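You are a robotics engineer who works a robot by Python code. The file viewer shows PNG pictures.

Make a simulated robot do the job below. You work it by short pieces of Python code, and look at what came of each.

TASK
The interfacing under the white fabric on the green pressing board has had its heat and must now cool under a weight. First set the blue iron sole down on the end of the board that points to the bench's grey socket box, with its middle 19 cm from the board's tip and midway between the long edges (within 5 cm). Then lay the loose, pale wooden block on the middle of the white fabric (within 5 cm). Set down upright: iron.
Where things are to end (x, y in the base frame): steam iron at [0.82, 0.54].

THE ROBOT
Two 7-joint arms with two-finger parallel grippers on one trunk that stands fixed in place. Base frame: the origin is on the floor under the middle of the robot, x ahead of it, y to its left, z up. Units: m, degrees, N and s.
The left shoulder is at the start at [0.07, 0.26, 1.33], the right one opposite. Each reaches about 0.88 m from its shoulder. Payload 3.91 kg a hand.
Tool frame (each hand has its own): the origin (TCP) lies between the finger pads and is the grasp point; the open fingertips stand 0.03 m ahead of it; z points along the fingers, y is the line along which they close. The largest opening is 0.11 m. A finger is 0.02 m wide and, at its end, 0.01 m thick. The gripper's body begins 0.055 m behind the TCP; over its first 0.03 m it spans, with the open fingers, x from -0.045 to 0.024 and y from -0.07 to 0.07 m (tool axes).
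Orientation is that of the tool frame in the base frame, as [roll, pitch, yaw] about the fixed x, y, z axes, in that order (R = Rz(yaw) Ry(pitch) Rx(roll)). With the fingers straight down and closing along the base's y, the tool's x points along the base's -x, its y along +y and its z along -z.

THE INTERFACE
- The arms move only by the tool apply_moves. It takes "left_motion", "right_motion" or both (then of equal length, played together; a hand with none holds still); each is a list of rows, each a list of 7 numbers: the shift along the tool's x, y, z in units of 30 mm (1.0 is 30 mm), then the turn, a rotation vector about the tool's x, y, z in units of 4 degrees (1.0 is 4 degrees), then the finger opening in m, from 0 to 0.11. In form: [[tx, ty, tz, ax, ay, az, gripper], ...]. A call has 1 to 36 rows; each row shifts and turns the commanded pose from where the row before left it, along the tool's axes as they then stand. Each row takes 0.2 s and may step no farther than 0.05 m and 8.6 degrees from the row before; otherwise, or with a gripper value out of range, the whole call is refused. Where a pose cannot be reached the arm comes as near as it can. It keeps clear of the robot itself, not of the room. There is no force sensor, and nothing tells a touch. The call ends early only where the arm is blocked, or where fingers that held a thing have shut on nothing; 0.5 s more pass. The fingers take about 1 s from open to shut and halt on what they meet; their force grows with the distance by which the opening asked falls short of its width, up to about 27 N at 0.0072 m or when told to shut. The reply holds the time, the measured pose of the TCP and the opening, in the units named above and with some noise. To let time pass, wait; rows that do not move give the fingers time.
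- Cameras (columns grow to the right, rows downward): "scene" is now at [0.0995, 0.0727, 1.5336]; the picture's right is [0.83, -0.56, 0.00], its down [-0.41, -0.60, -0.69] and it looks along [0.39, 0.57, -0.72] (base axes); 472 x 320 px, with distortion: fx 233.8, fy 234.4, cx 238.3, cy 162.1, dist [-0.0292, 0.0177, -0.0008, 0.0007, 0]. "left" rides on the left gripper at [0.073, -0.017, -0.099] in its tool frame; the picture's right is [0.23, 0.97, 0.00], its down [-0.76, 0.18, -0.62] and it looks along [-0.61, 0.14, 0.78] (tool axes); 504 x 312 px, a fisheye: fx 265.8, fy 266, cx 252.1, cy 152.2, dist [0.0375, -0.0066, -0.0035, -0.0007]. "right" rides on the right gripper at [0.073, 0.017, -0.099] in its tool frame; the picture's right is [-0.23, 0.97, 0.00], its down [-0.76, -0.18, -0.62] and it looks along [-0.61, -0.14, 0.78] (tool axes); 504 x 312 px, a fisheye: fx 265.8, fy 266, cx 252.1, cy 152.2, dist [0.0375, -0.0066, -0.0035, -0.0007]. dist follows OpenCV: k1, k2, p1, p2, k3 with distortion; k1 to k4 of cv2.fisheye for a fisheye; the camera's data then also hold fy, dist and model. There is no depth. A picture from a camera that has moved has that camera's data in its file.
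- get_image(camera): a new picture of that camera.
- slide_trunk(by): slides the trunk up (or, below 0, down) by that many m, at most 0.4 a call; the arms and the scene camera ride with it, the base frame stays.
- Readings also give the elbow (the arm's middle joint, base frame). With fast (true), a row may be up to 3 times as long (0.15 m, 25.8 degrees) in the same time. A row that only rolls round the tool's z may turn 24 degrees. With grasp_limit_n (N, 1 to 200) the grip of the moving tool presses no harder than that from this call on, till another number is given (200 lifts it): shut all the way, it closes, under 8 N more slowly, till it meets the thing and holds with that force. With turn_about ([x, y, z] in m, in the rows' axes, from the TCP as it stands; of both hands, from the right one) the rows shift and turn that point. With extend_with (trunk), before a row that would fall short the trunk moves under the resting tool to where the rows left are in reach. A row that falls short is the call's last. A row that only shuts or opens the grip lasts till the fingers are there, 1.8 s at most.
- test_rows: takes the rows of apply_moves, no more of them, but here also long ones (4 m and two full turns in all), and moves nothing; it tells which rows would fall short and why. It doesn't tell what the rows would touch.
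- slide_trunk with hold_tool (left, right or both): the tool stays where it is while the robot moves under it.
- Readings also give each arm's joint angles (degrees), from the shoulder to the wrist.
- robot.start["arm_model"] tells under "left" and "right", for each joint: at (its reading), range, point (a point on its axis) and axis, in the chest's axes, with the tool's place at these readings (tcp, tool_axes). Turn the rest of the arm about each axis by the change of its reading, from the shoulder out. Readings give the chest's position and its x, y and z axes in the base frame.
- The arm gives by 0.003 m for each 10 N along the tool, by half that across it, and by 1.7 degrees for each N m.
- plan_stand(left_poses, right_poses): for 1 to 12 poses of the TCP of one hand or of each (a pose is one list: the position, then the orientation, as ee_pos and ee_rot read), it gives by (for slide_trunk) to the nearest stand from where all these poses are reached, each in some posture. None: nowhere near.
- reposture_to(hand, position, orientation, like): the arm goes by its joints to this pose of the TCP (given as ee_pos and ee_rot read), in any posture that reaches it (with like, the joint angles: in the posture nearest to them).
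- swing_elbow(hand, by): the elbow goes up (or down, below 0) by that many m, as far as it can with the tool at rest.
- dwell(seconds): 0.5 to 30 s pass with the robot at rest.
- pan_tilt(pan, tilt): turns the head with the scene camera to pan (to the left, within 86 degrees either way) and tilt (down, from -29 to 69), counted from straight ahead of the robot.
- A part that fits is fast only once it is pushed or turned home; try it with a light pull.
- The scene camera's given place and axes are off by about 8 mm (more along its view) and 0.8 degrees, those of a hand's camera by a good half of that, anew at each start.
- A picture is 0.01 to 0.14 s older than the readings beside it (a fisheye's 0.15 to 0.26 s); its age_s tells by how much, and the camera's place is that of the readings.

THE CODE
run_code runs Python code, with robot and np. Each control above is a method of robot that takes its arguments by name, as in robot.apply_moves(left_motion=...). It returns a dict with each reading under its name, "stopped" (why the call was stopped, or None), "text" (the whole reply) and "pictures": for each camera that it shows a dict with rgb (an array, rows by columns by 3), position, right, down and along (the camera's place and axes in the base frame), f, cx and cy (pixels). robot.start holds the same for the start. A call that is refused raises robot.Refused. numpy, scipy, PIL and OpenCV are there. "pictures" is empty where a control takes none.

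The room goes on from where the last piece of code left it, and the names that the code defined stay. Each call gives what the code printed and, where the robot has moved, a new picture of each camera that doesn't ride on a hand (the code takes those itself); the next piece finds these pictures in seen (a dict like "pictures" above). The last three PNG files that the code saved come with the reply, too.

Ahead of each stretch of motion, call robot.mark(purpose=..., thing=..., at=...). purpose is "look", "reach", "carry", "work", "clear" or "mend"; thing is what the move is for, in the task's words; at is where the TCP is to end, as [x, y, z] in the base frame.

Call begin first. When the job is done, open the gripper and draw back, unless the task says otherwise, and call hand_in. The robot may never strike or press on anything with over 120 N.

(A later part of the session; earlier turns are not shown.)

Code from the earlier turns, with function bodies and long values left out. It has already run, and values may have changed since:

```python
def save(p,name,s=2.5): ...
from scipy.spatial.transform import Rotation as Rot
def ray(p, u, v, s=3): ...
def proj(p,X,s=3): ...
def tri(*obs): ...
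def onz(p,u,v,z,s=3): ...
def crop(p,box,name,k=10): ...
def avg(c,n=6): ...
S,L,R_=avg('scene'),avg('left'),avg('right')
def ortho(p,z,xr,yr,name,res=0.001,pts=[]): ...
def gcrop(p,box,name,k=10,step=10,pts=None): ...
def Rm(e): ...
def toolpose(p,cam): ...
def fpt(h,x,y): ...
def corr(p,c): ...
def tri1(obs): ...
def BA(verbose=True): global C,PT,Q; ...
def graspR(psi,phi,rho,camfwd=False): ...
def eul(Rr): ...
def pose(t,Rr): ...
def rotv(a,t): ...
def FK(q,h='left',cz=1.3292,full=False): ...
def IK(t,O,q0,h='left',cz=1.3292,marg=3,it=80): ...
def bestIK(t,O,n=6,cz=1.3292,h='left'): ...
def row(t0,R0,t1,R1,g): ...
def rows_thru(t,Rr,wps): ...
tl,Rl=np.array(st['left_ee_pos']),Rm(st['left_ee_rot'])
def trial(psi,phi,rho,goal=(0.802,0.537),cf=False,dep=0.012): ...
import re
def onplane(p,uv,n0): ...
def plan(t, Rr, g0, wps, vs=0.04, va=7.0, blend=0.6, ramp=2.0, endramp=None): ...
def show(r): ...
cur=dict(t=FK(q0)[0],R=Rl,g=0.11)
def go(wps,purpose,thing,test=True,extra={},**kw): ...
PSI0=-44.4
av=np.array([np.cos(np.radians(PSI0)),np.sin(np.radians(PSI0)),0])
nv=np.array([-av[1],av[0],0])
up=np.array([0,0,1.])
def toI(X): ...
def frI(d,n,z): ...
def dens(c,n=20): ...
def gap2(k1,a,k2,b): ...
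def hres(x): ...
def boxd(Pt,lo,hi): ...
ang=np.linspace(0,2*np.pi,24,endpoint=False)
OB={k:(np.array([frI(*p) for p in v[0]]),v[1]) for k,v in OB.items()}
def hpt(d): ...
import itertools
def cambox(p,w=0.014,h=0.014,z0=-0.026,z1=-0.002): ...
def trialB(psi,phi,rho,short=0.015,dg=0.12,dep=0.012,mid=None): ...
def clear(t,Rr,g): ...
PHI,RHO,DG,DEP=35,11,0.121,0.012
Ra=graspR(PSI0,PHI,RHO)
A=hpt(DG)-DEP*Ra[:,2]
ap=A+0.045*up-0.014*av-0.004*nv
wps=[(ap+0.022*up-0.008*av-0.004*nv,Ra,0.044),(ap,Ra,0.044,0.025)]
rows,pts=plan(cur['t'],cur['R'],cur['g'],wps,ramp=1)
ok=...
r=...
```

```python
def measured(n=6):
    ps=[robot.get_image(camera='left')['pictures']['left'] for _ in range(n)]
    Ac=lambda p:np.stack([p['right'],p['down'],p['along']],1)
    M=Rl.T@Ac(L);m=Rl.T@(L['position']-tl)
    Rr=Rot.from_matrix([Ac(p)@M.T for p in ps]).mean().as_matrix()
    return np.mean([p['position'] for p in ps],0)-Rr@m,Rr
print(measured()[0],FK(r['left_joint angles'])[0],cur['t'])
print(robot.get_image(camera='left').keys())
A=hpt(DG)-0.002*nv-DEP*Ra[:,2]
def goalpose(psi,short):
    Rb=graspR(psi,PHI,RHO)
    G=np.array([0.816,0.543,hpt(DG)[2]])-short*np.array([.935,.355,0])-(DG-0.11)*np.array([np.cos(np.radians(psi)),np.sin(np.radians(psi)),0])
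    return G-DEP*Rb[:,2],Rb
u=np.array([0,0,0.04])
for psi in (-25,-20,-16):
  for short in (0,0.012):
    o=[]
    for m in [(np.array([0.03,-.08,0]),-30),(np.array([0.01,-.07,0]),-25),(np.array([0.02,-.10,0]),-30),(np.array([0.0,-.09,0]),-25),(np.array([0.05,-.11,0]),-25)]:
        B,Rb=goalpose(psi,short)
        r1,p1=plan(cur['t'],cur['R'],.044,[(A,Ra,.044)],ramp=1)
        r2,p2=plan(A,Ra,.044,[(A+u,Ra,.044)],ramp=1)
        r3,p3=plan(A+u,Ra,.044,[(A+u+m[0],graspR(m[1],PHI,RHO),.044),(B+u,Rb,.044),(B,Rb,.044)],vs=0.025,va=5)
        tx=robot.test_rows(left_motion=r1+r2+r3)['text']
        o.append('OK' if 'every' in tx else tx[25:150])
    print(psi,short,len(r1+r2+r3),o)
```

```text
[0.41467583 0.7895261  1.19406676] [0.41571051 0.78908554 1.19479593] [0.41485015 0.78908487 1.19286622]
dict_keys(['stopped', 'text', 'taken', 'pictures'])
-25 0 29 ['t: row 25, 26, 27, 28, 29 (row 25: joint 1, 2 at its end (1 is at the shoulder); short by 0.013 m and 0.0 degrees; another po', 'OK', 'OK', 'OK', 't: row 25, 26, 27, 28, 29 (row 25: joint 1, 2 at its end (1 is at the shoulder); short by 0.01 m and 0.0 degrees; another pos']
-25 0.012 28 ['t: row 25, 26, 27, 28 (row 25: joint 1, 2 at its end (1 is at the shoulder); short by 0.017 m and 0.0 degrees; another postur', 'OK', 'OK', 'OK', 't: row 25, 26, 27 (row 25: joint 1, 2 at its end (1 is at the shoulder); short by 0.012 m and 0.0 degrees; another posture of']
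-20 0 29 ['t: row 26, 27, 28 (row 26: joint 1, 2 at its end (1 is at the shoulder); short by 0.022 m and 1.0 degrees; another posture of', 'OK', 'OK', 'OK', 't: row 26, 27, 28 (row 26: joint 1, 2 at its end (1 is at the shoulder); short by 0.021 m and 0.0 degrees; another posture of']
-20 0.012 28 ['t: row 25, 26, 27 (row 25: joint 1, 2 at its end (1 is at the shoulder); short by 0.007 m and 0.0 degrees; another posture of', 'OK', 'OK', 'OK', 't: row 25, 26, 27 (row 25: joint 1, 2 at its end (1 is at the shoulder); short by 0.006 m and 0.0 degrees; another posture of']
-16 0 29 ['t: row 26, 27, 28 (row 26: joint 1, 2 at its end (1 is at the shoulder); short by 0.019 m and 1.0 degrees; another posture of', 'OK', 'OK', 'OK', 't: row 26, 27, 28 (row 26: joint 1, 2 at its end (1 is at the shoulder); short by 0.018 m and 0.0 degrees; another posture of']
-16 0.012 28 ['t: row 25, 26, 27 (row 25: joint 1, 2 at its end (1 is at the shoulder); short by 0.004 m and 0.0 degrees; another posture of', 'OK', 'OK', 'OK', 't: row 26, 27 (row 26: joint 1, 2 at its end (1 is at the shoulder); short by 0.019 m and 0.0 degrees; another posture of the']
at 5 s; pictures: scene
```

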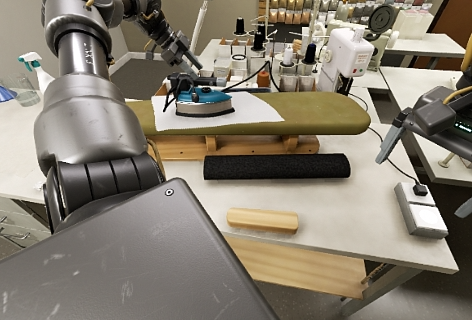

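```python
cur['t']=measured()[0]
r=go([(A,Ra,0.044,0.022)],'reach','blue iron',ramp=1)
L3=avg('left',3);S3=avg('scene',3)
if r and not r['stopped'] and np.linalg.norm(np.array(r['left_ee_pos'])-A)<0.004:
    r=robot.apply_moves(left_motion=[[0,0,0,0,0,0,0.0]]);cur['g']=0.0;show(r)
L4=avg('left');S4=avg('scene');T4=measured()
save(L3,'a.png',2);save(L4,'b.png',2);gcrop(S4,(130,20,250,130),'c.png',9)
```

```text
{'stopped': None, 'time': 5.8, 'left_ee_pos': [0.4263, 0.7818, 1.146], 'left_ee_rot': [166.9, 34.2, 128.2], 'left_finger_gap': 0.0435, 'left_joint angles': [-25.4, 105.5, -6.4, 54.1, -35.3, 56.7, 39.8], 'left_elbow': [0.1412, 0.6239, 1.403], "left joints allow a turn about the tool's z of": [300.0, -170.0], 'chest position': [0.0004, 0.001, 1.33]}
4 rows; off by [ 0.      0.0011 -0.0019] [-0.07  0.2   0.07]
{'stopped': None, 'time': 6.9, 'left_ee_pos': [0.4261, 0.7806, 1.1471], 'left_ee_rot': [166.7, 34.0, 128.1], 'left_finger_gap': 0.0311, 'left_joint angles': [-24.6, 105.3, -6.8, 54.5, -35.7, 56.2, 39.4], 'left_elbow': [0.1386, 0.6271, 1.4045], "left joints allow a turn about the tool's z of": [300.0, -170.0], 'chest position': [0.0004, 0.0009, 1.3299]}
at 7 s; pictures: scene, a.png, b.png, c.png
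```

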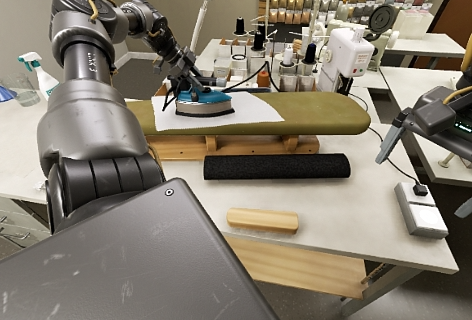

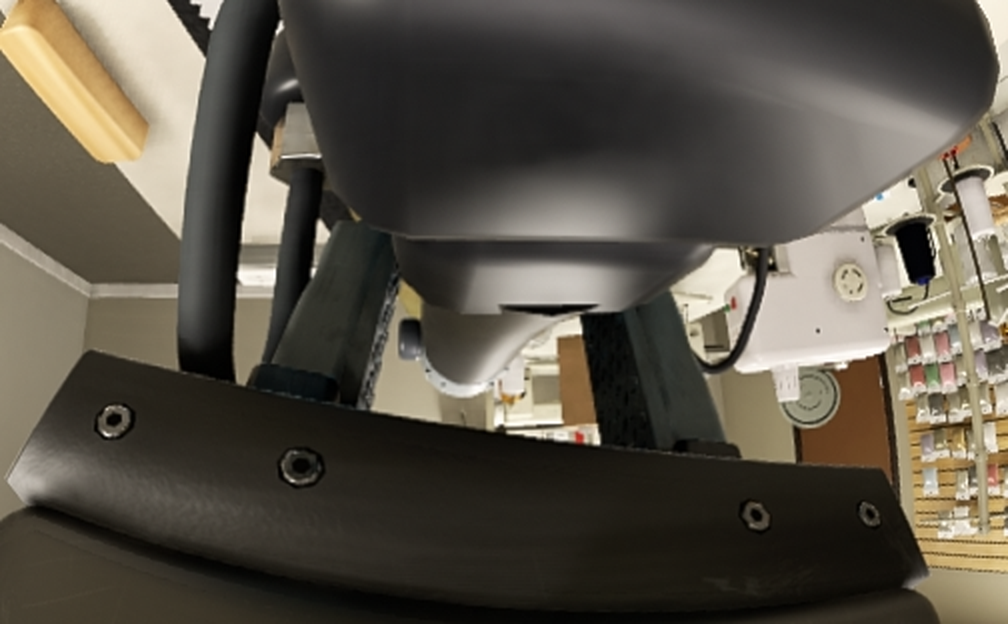

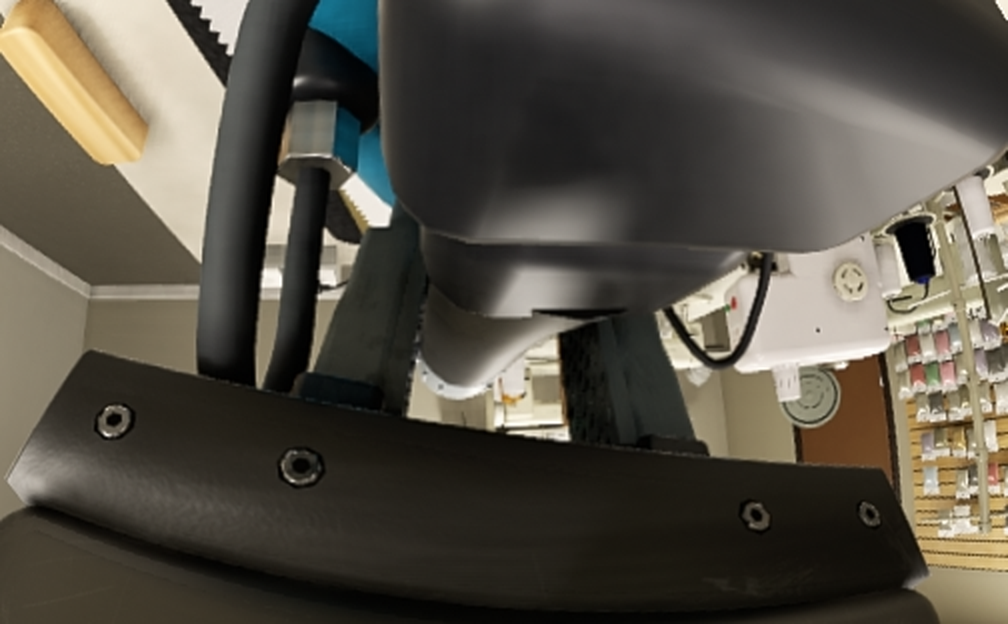

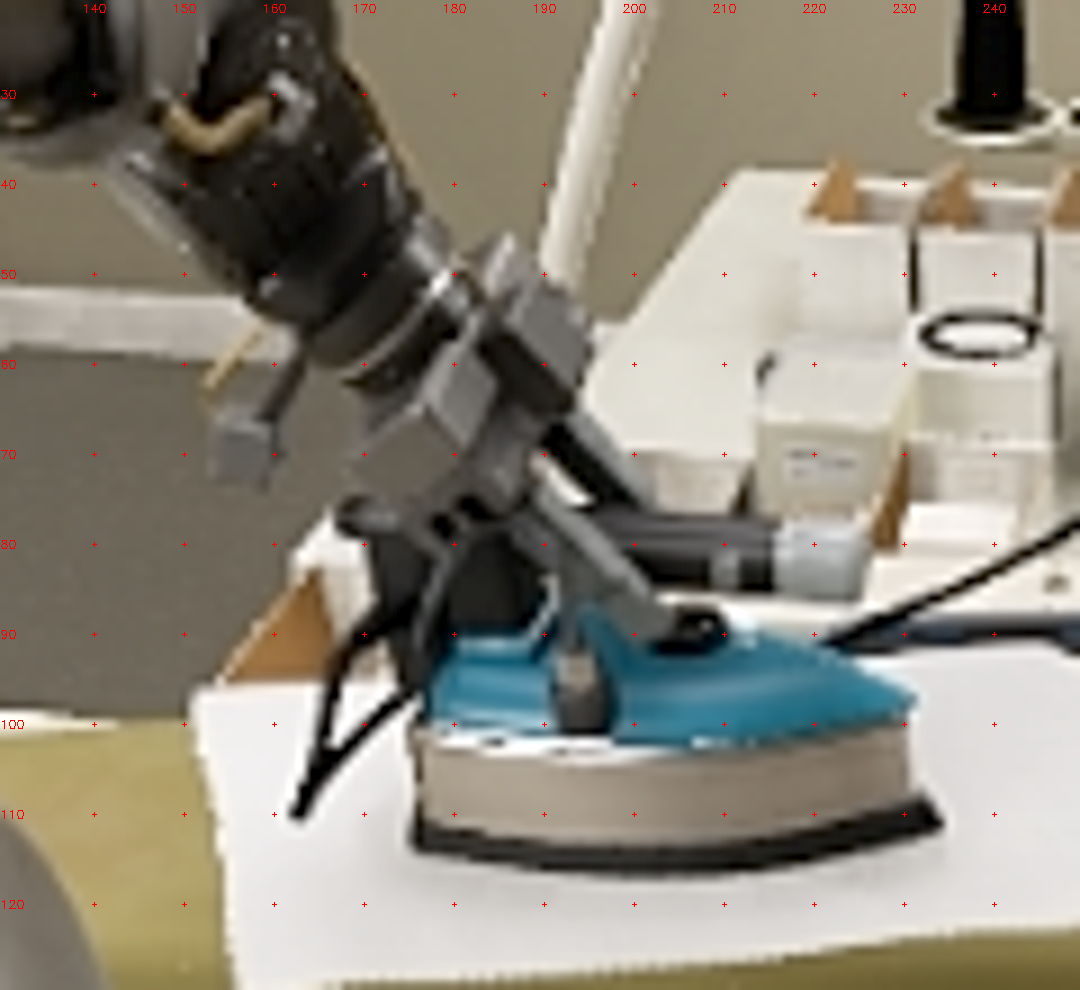

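```python
r=go([(A+0.048*up,Ra,0.0,0.016)],'carry','blue iron',ramp=1)
L5=avg('left');S5=avg('scene');T5=measured();print(T4[0],T5[0])
save(L5,'b.png',2);gcrop(S5,(130,10,250,130),'c.png',9)
```

```text
{'stopped': None, 'time': 9.3, 'left_ee_pos': [0.4258, 0.7789, 1.1958], 'left_ee_rot': [166.7, 34.4, 128.1], 'left_finger_gap': 0.0311, 'left_joint angles': [-17.4, 109.2, -10.4, 54.9, -41.2, 58.7, 38.3], 'left_elbow': [0.1362, 0.6206, 1.4347], "left joints allow a turn about the tool's z of": [310.0, -180.0], 'chest position': [0.0031, 0.0034, 1.3297]}
5 rows; off by [-0.0005 -0.0018 -0.0001] [-0.13 -0.05  0.08]
[0.42496242 0.77962605 1.14734462] [0.42497172 0.77938122 1.19532132]
at 9 s; pictures: scene, b.png, c.png
```

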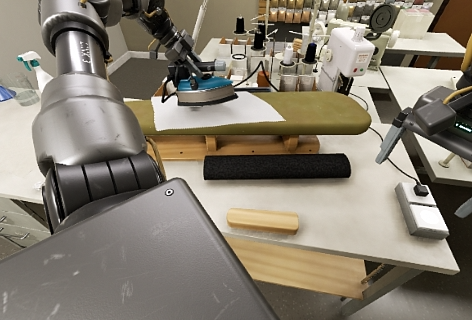

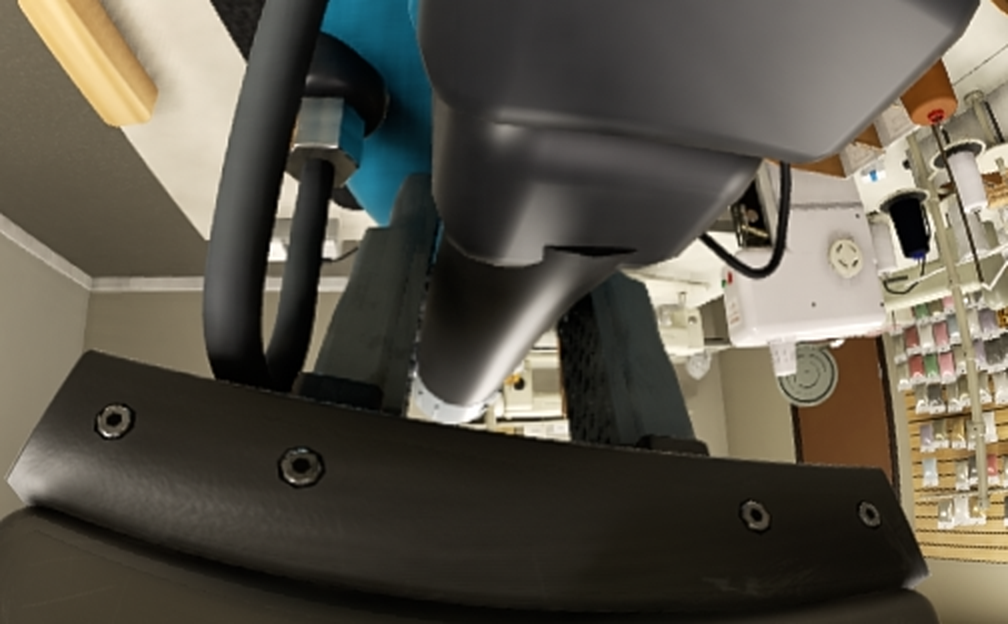

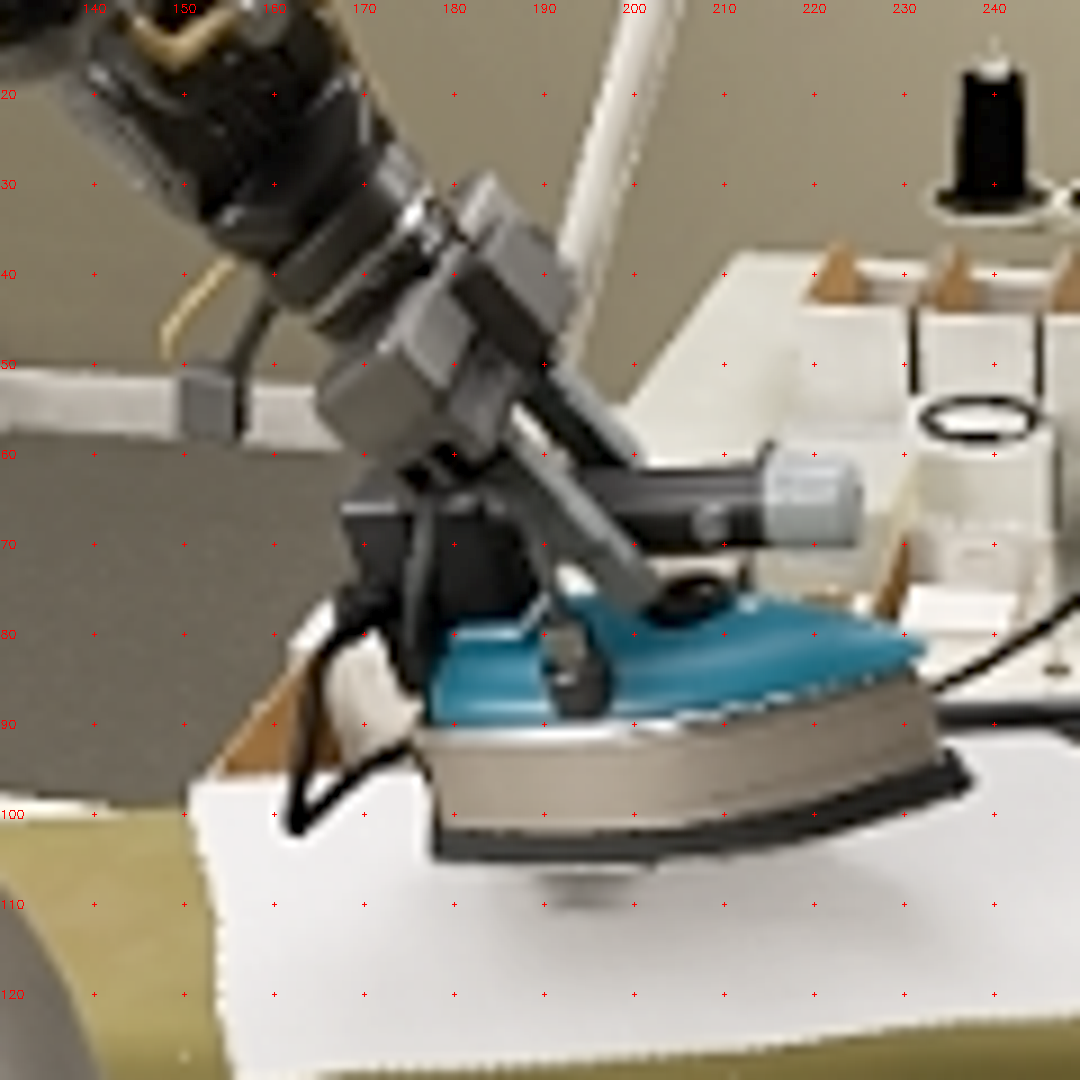

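```python
psi=-20;B,Rb=goalpose(psi,0.008);ab=np.array([np.cos(np.radians(psi-3)),np.sin(np.radians(psi-3)),0])
u=0.058*up;chosen=None
for m in [(np.array([0.01,-.085,0]),-27),(np.array([0.0,-.09,0]),-25),(np.array([0.02,-.10,0]),-30),(np.array([0.01,-.07,0]),-25)]:
    wps=[(A+u+m[0],graspR(m[1],PHI,RHO),0.0,0.018),(B+u-0.025*ab,Rb,0.0,0.026),(B+0.03*up-0.011*ab,Rb,0.0,0.018)]
    r3,p3=plan(cur['t'],cur['R'],0.0,wps,va=4,blend=1.0)
    tx=robot.test_rows(left_motion=r3+[row(wps[-1][0],Rb,B-0.003*up,Rb,0.0)])['text'];print(m,len(r3),tx[:140])
    if chosen is None and 'every' in tx: chosen=wps
print(B)
if chosen:
    r=go(chosen,'carry','blue iron',va=4,blend=1.0);print(r['text'])
    L6=avg('left');S6=avg('scene');T6=measured();R6=avg('right')
    save(L6,'a.png',2);save(S6,'b.png',3)
```

```text
(array([ 0.01 , -0.085,  0.   ]), -27) 23 every row is in reach
(array([ 0.  , -0.09,  0.  ]), -25) 23 every row is in reach
(array([ 0.02, -0.1 ,  0.  ]), -30) 23 every row is in reach
(array([ 0.01, -0.07,  0.  ]), -25) 23 every row is in reach
[0.79107406 0.54451381 1.14786622]
{'stopped': None, 'time': 15.5, 'left_ee_pos': [0.7821, 0.5496, 1.1772], 'left_ee_rot': [166.7, 34.0, 152.4], 'left_finger_gap': 0.0311, 'left_joint angles': [99.0, 29.7, -119.2, 15.0, -50.3, 33.2, 70.3], 'left_elbow': [0.4079, 0.4238, 1.3681], "left joints allow a turn about the tool's z of": [270.0, -100.0], 'chest position': [0.0038, 0.0024, 1.3288]}
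23 rows; off by [ 0.0012  0.0008 -0.0007] [ 0.09  0.25 -0.02]
time: 15.5
left_ee_pos: [0.7821, 0.5496, 1.1772]
left_ee_rot: [166.7, 34.0, 152.4]
left_finger_gap: 0.0311
left_joint angles: [99.0, 29.7, -119.2, 15.0, -50.3, 33.2, 70.3]
left_elbow: [0.4079, 0.4238, 1.3681]
right_ee_pos: [0.4524, 0.0894, 1.2895]
right_ee_rot: [-179.8, -0.2, 180.0]
right_finger_gap: 0.11
right_joint angles: [142.8, -15.2, -121.1, 85.9, -43.3, 53.3, -160.3]
right_elbow: [0.2987, -0.1363, 1.6053]
left joints allow a turn about the tool's z of: [270.0, -100.0]
trunk travel left (down, up): [-0.84, 0.1]
chest position: [0.0038, 0.0024, 1.3288]
chest axes: [[1.0, 0.0, -0.003], [0.0, 1.0, -0.0024], [0.003, 0.0024, 1.0]]
head pan, tilt: [55.7, 46.3]
at 15 s; pictures: scene, a.png, b.png
```

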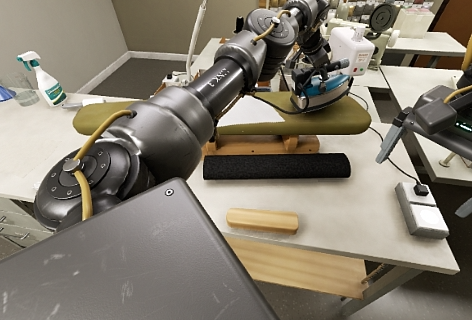

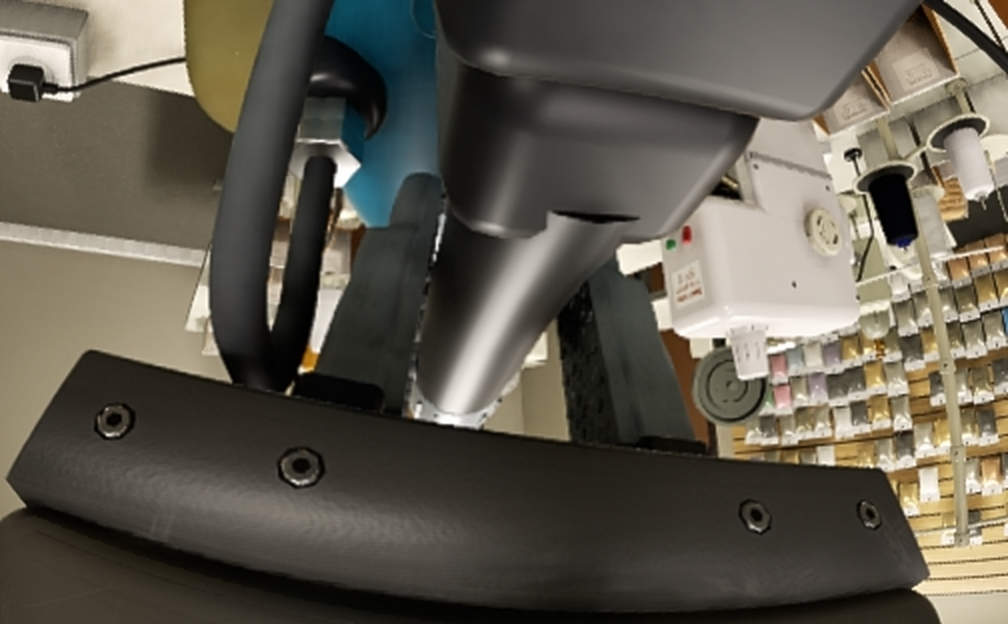

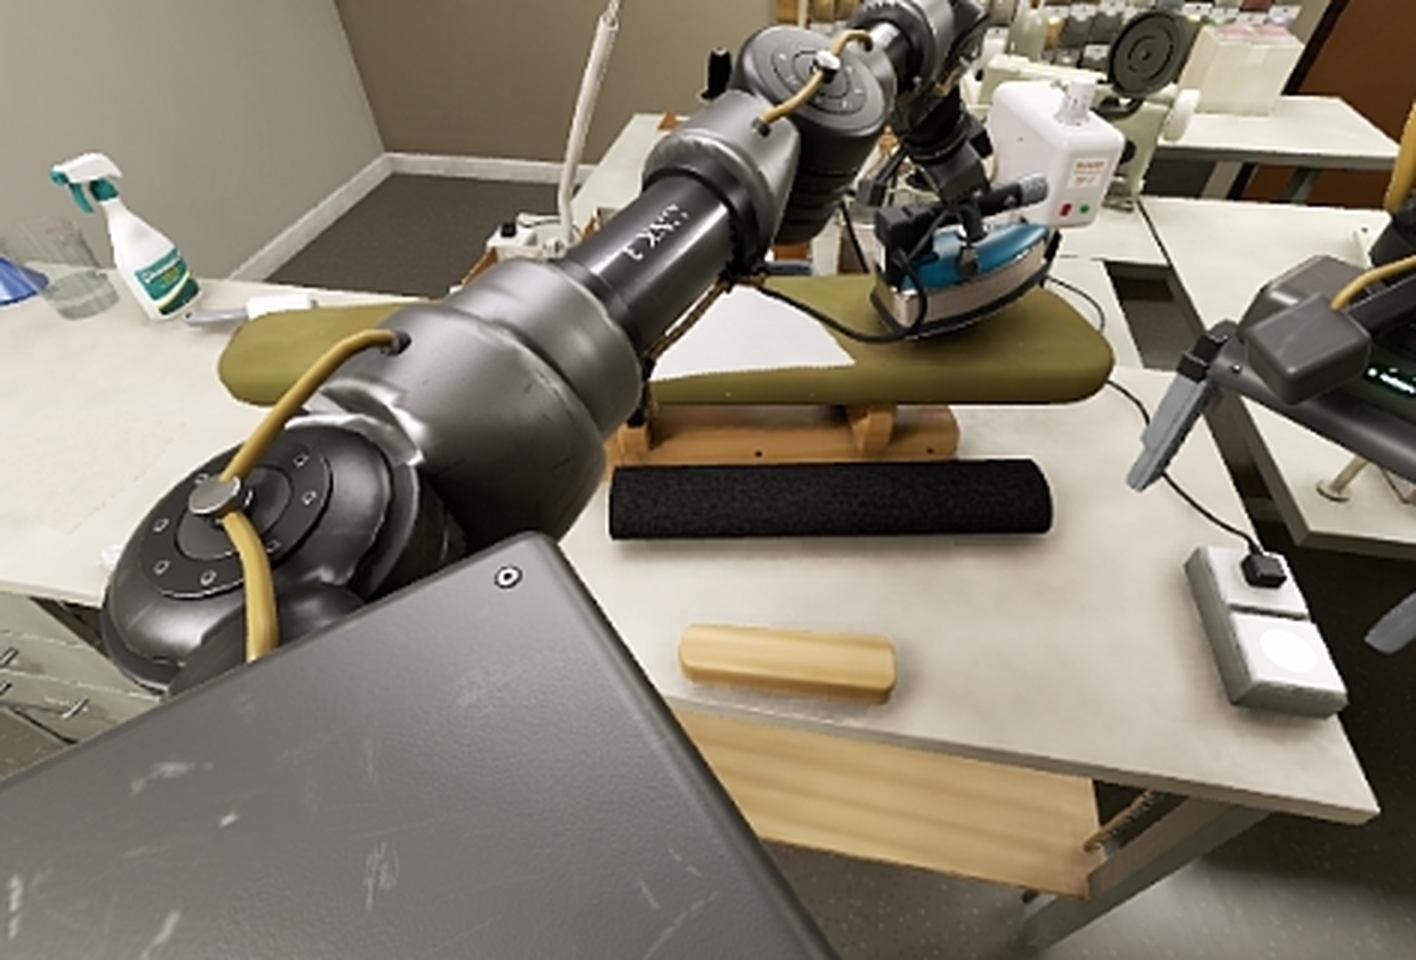

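```python
gcrop(S6,(260,30,380,140),'a.png',8)
r=go([(B+0.016*up-0.011*ab,Rb,0.0,0.008),(B-0.003*up+0.004*ab,Rb,0.0,0.008)],'carry','blue iron',ramp=1)
L7=avg('left');S7=avg('scene');T7=measured()
save(L7,'b.png',2);gcrop(S7,(260,30,380,140),'c.png',8)
```

```text
{'stopped': None, 'time': 17.2, 'left_ee_pos': [0.7933, 0.5413, 1.148], 'left_ee_rot': [166.5, 34.2, 152.3], 'left_finger_gap': 0.0311, 'left_joint angles': [95.8, 28.2, -129.3, 15.4, -38.5, 38.5, 82.7], 'left_elbow': [0.4192, 0.4192, 1.3446], "left joints allow a turn about the tool's z of": [270.0, -90.0], 'chest position': [0.0012, 0.0019, 1.3295]}
6 rows; off by [-0.0015 -0.0017  0.0031] [ 0.14  0.   -0.01]
at 17 s; pictures: scene, a.png, b.png, c.png
```

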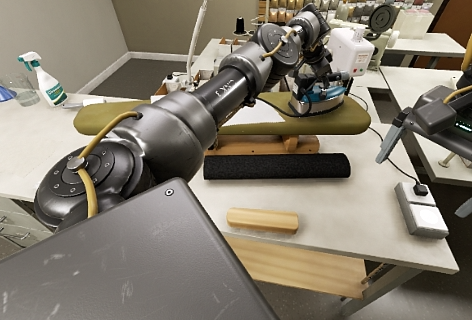

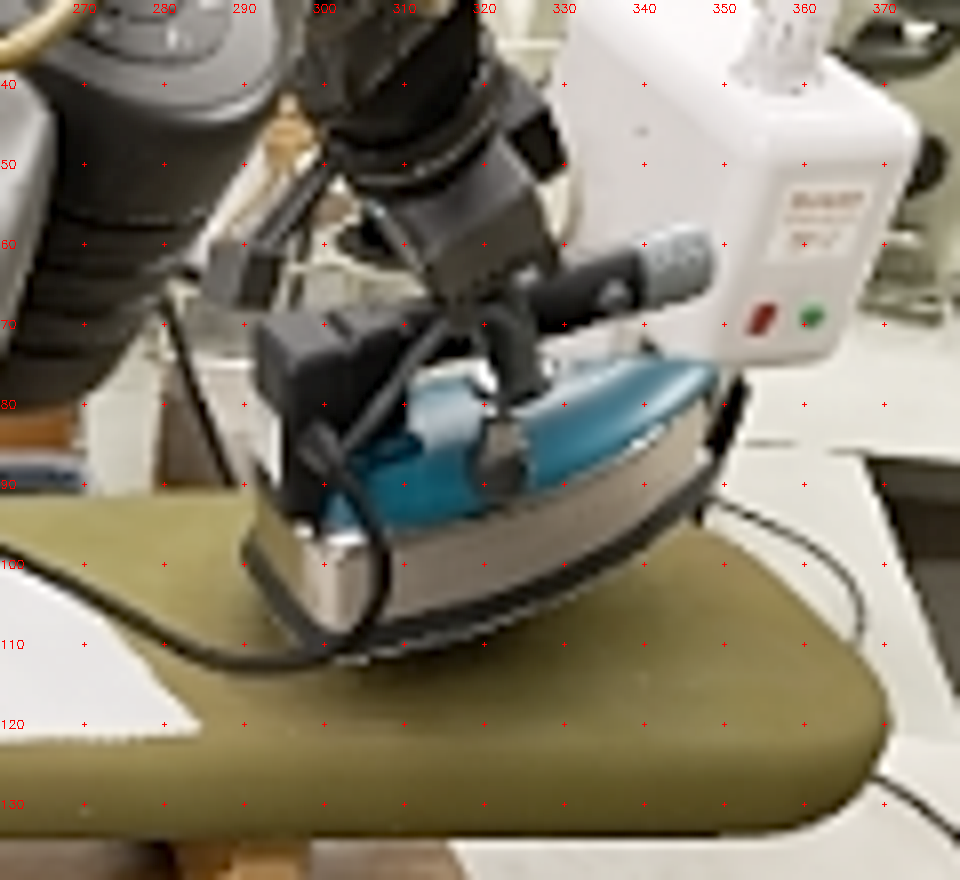

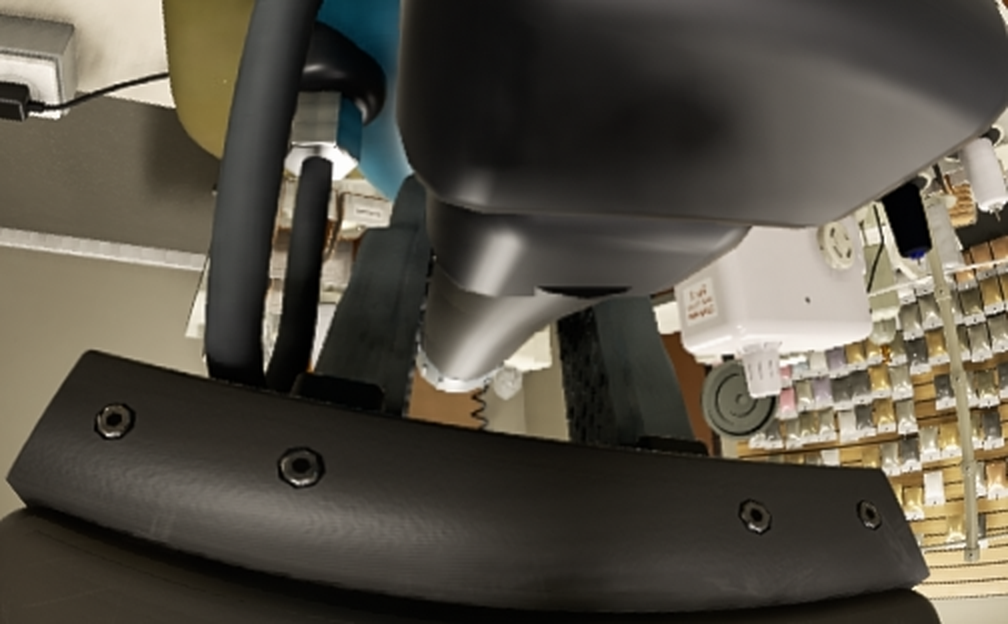

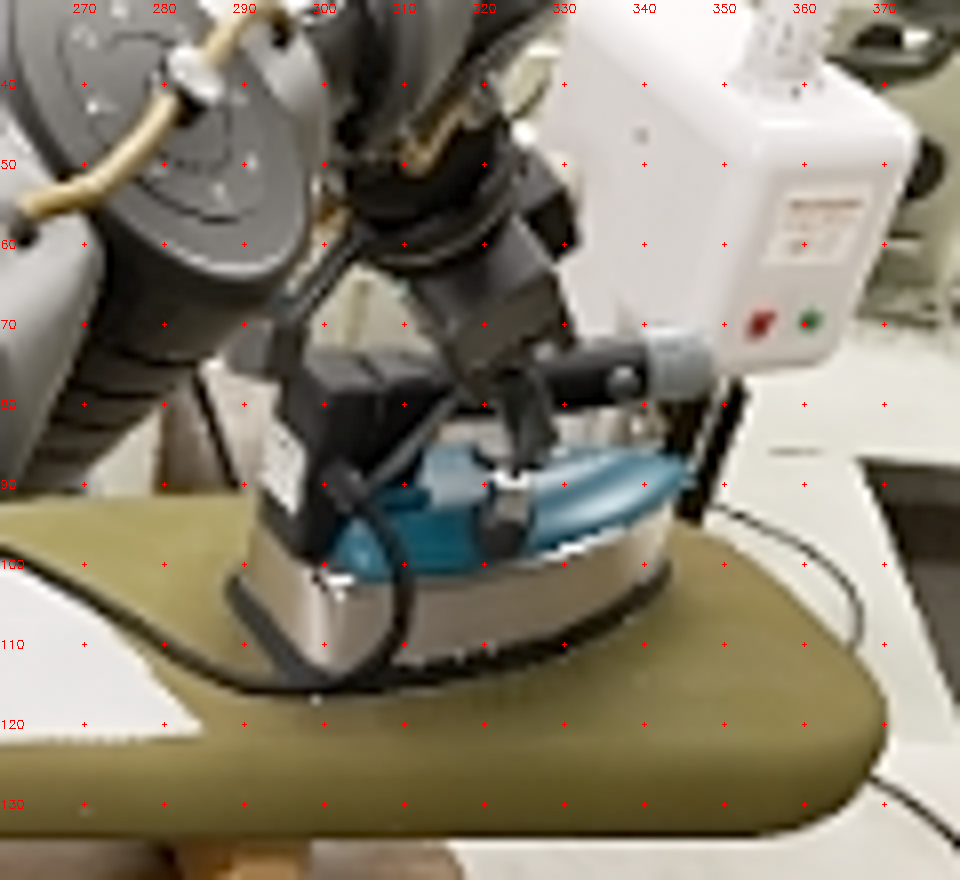

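```python
Q7=corr(S7,C['scene'])
print('iron rear corners, tip',[onz(Q7,u_,v_,1.02,1) for u_,v_ in [(288,105),(298.5,116),(343.5,101.5)]])
print('middle by the grip',T7[0]+T7[1]@(Ra.T@(frI(0.108,0,1.02)-A)))
Q3=corr(L3,C['left'])
def blockpts(x):
    cx,cy,yaw,l,w1,w2,h=x;a=np.array([np.cos(yaw),np.sin(yaw),0]);n=np.array([-a[1],a[0],0])
    return [np.array([cx,cy,0.843+z])+s*l/2*a+t*(w2 if s>0 else w1)/2*n for s in(-1,1) for t in(-1,1) for z in(0,h)]
bx=[0.382,0.333,np.radians(-42),0.225,0.05,0.065,0.04]
gcrop(Q3,(0,0,110,100),'a.png',9,pts=blockpts(bx))
gcrop(Q['S'],(215,195,315,250),'b.png',12,pts=blockpts(bx))
gcrop(Q['L1'],(0,50,80,160),'c.png',8,pts=blockpts(bx))
```

```text
iron rear corners, tip [array([0.7188, 0.6067, 1.02  ]), array([0.7002, 0.53  , 1.02  ]), array([0.9182, 0.4955, 1.02  ])]
middle by the grip [0.8140248  0.53806501 1.0208017 ]
at 17 s; pictures: a.png, b.png, c.png
```

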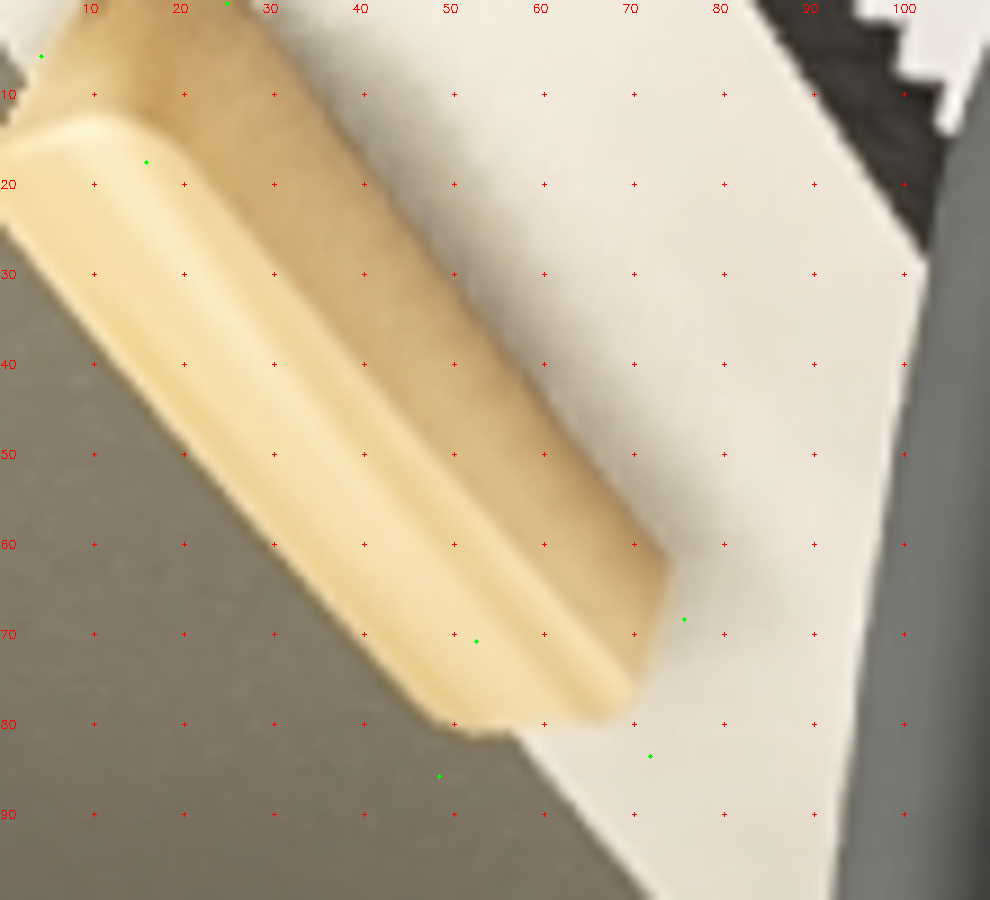

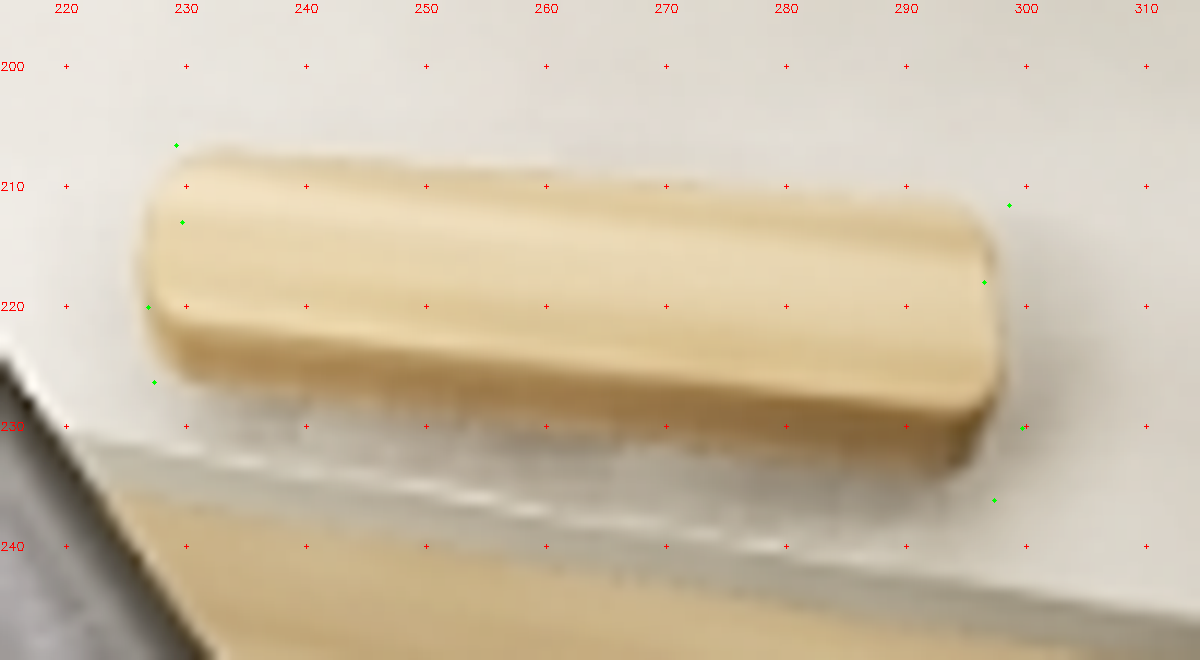

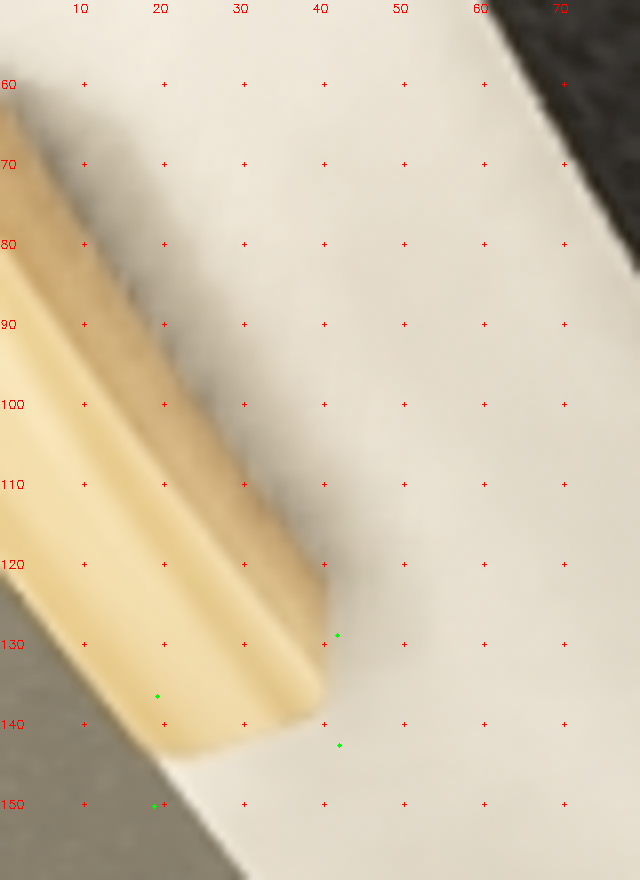

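```python
nb=np.array([-ab[1],ab[0],0]);E=cur['t'].copy()
out1=E+0.045*up-0.014*ab-0.002*nb; out2=E+0.085*up-0.03*ab-0.008*nb
Rk=graspR(-42,0,0);K=np.array([0.3835,0.333,0.88]);F=np.array([0.462,0.767,1.02+0.037]);Rf=graspR(-34,0,0)
w=[(out1,Rb,.044),(out2,Rb,.044),([0.46,0.38,1.15],Rk,.085),(K+0.09*up,Rk,.085),(K,Rk,.085),(K+[0,0.02,0.2],Rk,.085),(F+0.06*up,Rf,.085),(F,Rf,.085),(F+0.13*up-[0.03,0.05,0],Rf,.085)]
print(robot.test_rows(left_motion=rows_thru(cur['t'],cur['R'],w))['text'])
```

```text
left hand would fall short: row 7, 8, 9 (row 7: joint 3 at its end (1 is at the shoulder); short by 0.012 m and 0.0 degrees; another posture of the arm reaches the last pose; with extend_with the robot looks for a place from which the rows are in reach)
at 17 s; pictures: scene
```

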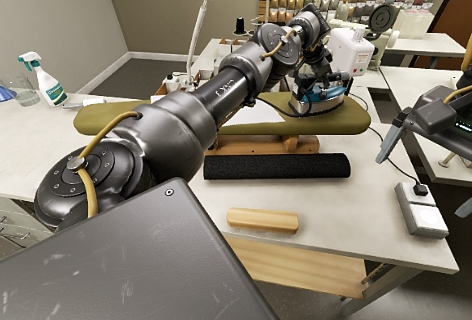

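```python
for ph in (-25,-15,-8,0,10):
  for ps in (-55,-42,-34,-20):
    Rk=graspR(-42,ph,0);Rf=graspR(ps,ph,0)
    w=[(out1,Rb,.044),(out2,Rb,.044),([0.46,0.38,1.15],Rk,.085),(K+0.09*up,Rk,.085),(K,Rk,.085),(K+[0,0.02,0.2],Rk,.085),(F+0.06*up,Rf,.085),(F,Rf,.085),(F+0.13*up-[0.03,0.05,0],Rf,.085)]
    print(ph,ps,robot.test_rows(left_motion=rows_thru(cur['t'],cur['R'],w))['text'][:140])
```

```text
-25 -55 left hand would fall short: row 7, 9 (row 7: joint 3, 5 at its end (1 is at the shoulder); short by 0.212 m and 7.0 degrees; another posture
-25 -42 left hand would fall short: row 7, 8, 9 (row 7: joint 3, 5 at its end (1 is at the shoulder); short by 0.223 m and 0.0 degrees; another post
-25 -34 left hand would fall short: row 7, 8, 9 (row 7: joint 3, 5 at its end (1 is at the shoulder); short by 0.223 m and 5.0 degrees; another post
-25 -20 left hand would fall short: row 7, 8, 9 (row 7: joint 3, 5 at its end (1 is at the shoulder); short by 0.231 m and 12.0 degrees; another pos
-15 -55 left hand would fall short: row 9 (row 9: joint 3, 5 at its end (1 is at the shoulder); short by 0.049 m and 0.0 degrees; another posture of
-15 -42 left hand would fall short: row 7, 8, 9 (row 7: joint 3, 5 at its end (1 is at the shoulder); short by 0.019 m and 0.0 degrees; another post
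-15 -34 left hand would fall short: row 7, 8, 9 (row 7: joint 3, 5 at its end (1 is at the shoulder); short by 0.037 m and 1.0 degrees; another post
-15 -20 left hand would fall short: row 7, 8, 9 (row 7: joint 3, 5 at its end (1 is at the shoulder); short by 0.094 m and 5.0 degrees; another post
-8 -55 left hand would fall short: row 9 (row 9: joint 3, 5 at its end (1 is at the shoulder); short by 0.038 m and 0.0 degrees; another posture of
-8 -42 left hand would fall short: row 7, 8, 9 (row 7: joint 3, 5 at its end (1 is at the shoulder); short by 0.013 m and 0.0 degrees; another post
-8 -34 left hand would fall short: row 7, 8, 9 (row 7: joint 3, 5 at its end (1 is at the shoulder); short by 0.021 m and 0.0 degrees; another post
-8 -20 left hand would fall short: row 7, 8, 9 (row 7: joint 3, 5 at its end (1 is at the shoulder); short by 0.03 m and 2.0 degrees; another postu
0 -55 left hand would fall short: row 7, 8, 9 (row 7: joint 3 at its end (1 is at the shoulder); short by 0.012 m and 0.0 degrees; another posture
0 -42 left hand would fall short: row 7, 8, 9 (row 7: joint 3 at its end (1 is at the shoulder); short by 0.012 m and 0.0 degrees; another posture
0 -34 left hand would fall short: row 7, 8, 9 (row 7: joint 3 at its end (1 is at the shoulder); short by 0.012 m and 0.0 degrees; another posture
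0 -20 left hand would fall short: row 7, 8, 9 (row 7: joint 3 at its end (1 is at the shoulder); short by 0.012 m and 1.0 degrees; another posture
10 -55 left hand would fall short: row 7, 8, 9 (row 7: joint 3 at its end (1 is at the shoulder); short by 0.022 m and 1.0 degrees; another posture
10 -42 left hand would fall short: row 7, 9 (row 7: joint 3 at its end (1 is at the shoulder); short by 0.011 m and 0.0 degrees; another posture of
10 -34 left hand would fall short: row 9 (row 9: joint 3, 5 at its end (1 is at the shoulder); short by 0.008 m and 0.0 degrees; another posture of
10 -20 every row is in reach
at 17 s; pictures: scene
```

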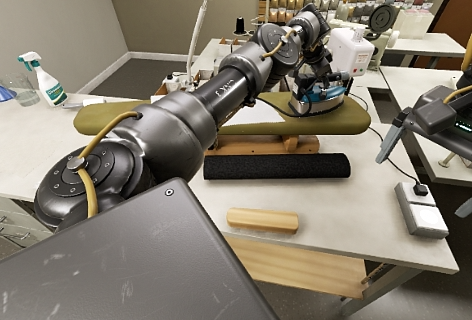

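```python
for ph in (0,10,15,20,25):
  for ps in (-34,-27,-20):
    o=[]
    for via in ([],[[0.36,0.58,1.11]],[[0.33,0.62,1.10]]):
        Rk=graspR(-42,ph,0);Rf=graspR(ps,ph,0)
        w=[(out1,Rb,.044),(out2,Rb,.044),([0.46,0.38,1.15],Rk,.085),(K+0.09*up,Rk,.085),(K,Rk,.085),(K+[0,0.05,0.2],Rk,.085)]+[(v,Rf,.085) for v in via]+[(F+0.04*up,Rf,.085),(F,Rf,.085),(F+0.05*up,Rf,.085),(F+0.14*up-[0.05,0.08,0],Rf,.085)]
        tx=robot.test_rows(left_motion=rows_thru(cur['t'],cur['R'],w))['text']
        o.append('OK' if 'every' in tx else tx[28:65]+re.search(r'short by [\d.]+',tx).group(0)[8:])
    print(ph,ps,o)
```

```text
0 -34 ['row 7, 9, 10 (row 7: joint 3 at its e 0.007', 'row 7, 8, 10, 11 (row 7: joint 3, 5 a 0.045', 'row 7, 8, 10, 11 (row 7: joint 3, 5 a 0.098']
0 -27 ['row 7, 9, 10 (row 7: joint 3 at its e 0.007', 'row 7, 8, 10, 11 (row 7: joint 3, 5 a 0.045', 'row 7, 8, 10, 11 (row 7: joint 3, 5 a 0.098']
0 -20 ['row 7, 9, 10 (row 7: joint 3 at its e 0.007', 'row 7, 8, 10, 11 (row 7: joint 3, 5 a 0.045', 'row 7, 8, 10, 11 (row 7: joint 3, 5 a 0.098']
10 -34 ['row 10 (row 10: joint 3, 5 at its end 0.037', 'row 7, 8, 11 (row 7: joint 3, 5 at it 0.058', 'row 7, 8, 11 (row 7: joint 5 at its e 0.116']
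10 -27 ['row 10 (row 10: joint 3, 5 at its end 0.036', 'row 7, 8, 11 (row 7: joint 3, 5 at it 0.059', 'row 7, 8, 11 (row 7: joint 5 at its e 0.116']
10 -20 ['row 10 (row 10: joint 3, 5 at its end 0.034', 'row 7, 8, 11 (row 7: joint 3, 5 at it 0.059', 'row 7, 8, 11 (row 7: joint 5 at its e 0.116']
15 -34 ['row 10 (row 10: joint 3, 5 at its end 0.031', 'OK', 'row 8 (row 8: joint 5 at its end (1 i 0.121']
15 -27 ['row 10 (row 10: joint 3, 5 at its end 0.03', 'row 8 (row 8: joint 5 at its end (1 i 0.145', 'row 8 (row 8: joint 5 at its end (1 i 0.12']
15 -20 ['row 10 (row 10: joint 3, 5 at its end 0.029', 'row 8 (row 8: joint 5 at its end (1 i 0.136', 'row 11 (row 11: joint 3, 5 at its end 0.03']
20 -34 ['row 10 (row 10: joint 3, 5 at its end 0.026', 'row 11 (row 11: joint 3, 5 at its end 0.028', 'row 11 (row 11: joint 3, 5 at its end 0.027']
20 -27 ['row 10 (row 10: joint 3, 5 at its end 0.026', 'row 11 (row 11: joint 3, 5 at its end 0.029', 'row 11 (row 11: joint 3, 5 at its end 0.027']
20 -20 ['row 10 (row 10: joint 3, 5 at its end 0.028', 'row 11 (row 11: joint 3, 5 at its end 0.03', 'row 11 (row 11: joint 3, 5 at its end 0.028']
25 -34 ['row 10 (row 10: joint 3, 5 at its end 0.023', 'row 11 (row 11: joint 3, 5 at its end 0.026', 'row 11 (row 11: joint 3, 5 at its end 0.023']
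25 -27 ['row 10 (row 10: joint 3, 5 at its end 0.026', 'row 11 (row 11: joint 3, 5 at its end 0.028', 'row 11 (row 11: joint 3, 5 at its end 0.026']
25 -20 ['row 10 (row 10: joint 3, 5 at its end 0.029', 'row 11 (row 11: joint 3, 5 at its end 0.031', 'row 11 (row 11: joint 3, 5 at its end 0.03']
at 17 s; pictures: scene
```

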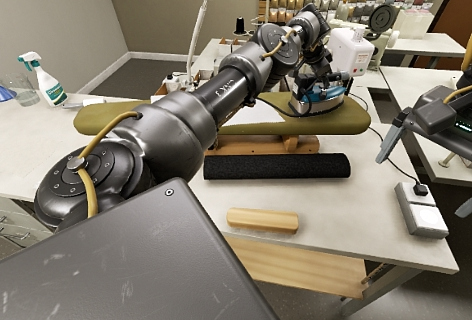

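```python
robot.mark(purpose='clear',thing='blue iron',at=[float(v) for v in out2])
r=robot.apply_moves(left_motion=[[0,0,0,0,0,0,0.044]]);cur['g']=0.044;show(r)
L8=avg('left',2)
if not r['stopped'] and r['left_finger_gap']>0.041:
    r=go([(out1,Rb,.044,0.022),(out2,Rb,.05,0.035)],'clear','blue iron',ramp=1,endramp=0.5)
L9=avg('left');S9=avg('scene')
save(L8,'a.png',2);save(L9,'b.png',2);gcrop(S9,(240,20,380,140),'c.png',8)
```

```text
{'stopped': None, 'time': 18.4, 'left_ee_pos': [0.7932, 0.5412, 1.1482], 'left_ee_rot': [166.6, 34.2, 152.3], 'left_finger_gap': 0.0437, 'left_joint angles': [95.5, 27.9, -130.4, 14.7, -37.5, 39.4, 83.9], 'left_elbow': [0.4188, 0.4152, 1.3404], "left joints allow a turn about the tool's z of": [270.0, -90.0], 'chest position': [0.0001, -0.0001, 1.3295]}
{'stopped': None, 'time': 19.8, 'left_ee_pos': [0.7636, 0.5432, 1.2337], 'left_ee_rot': [166.3, 34.4, 152.3], 'left_finger_gap': 0.0498, 'left_joint angles': [106.9, 35.7, -114.2, 28.2, -56.6, 24.3, 70.0], 'left_elbow': [0.3839, 0.4585, 1.4136], "left joints allow a turn about the tool's z of": [270.0, -110.0], 'chest position': [0.0001, -0.0005, 1.3294]}
5 rows; off by [-0.0004 -0.0041  0.0038] [ 0.19 -0.25  0.11]
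at 20 s; pictures: scene, a.png, b.png, c.png
```

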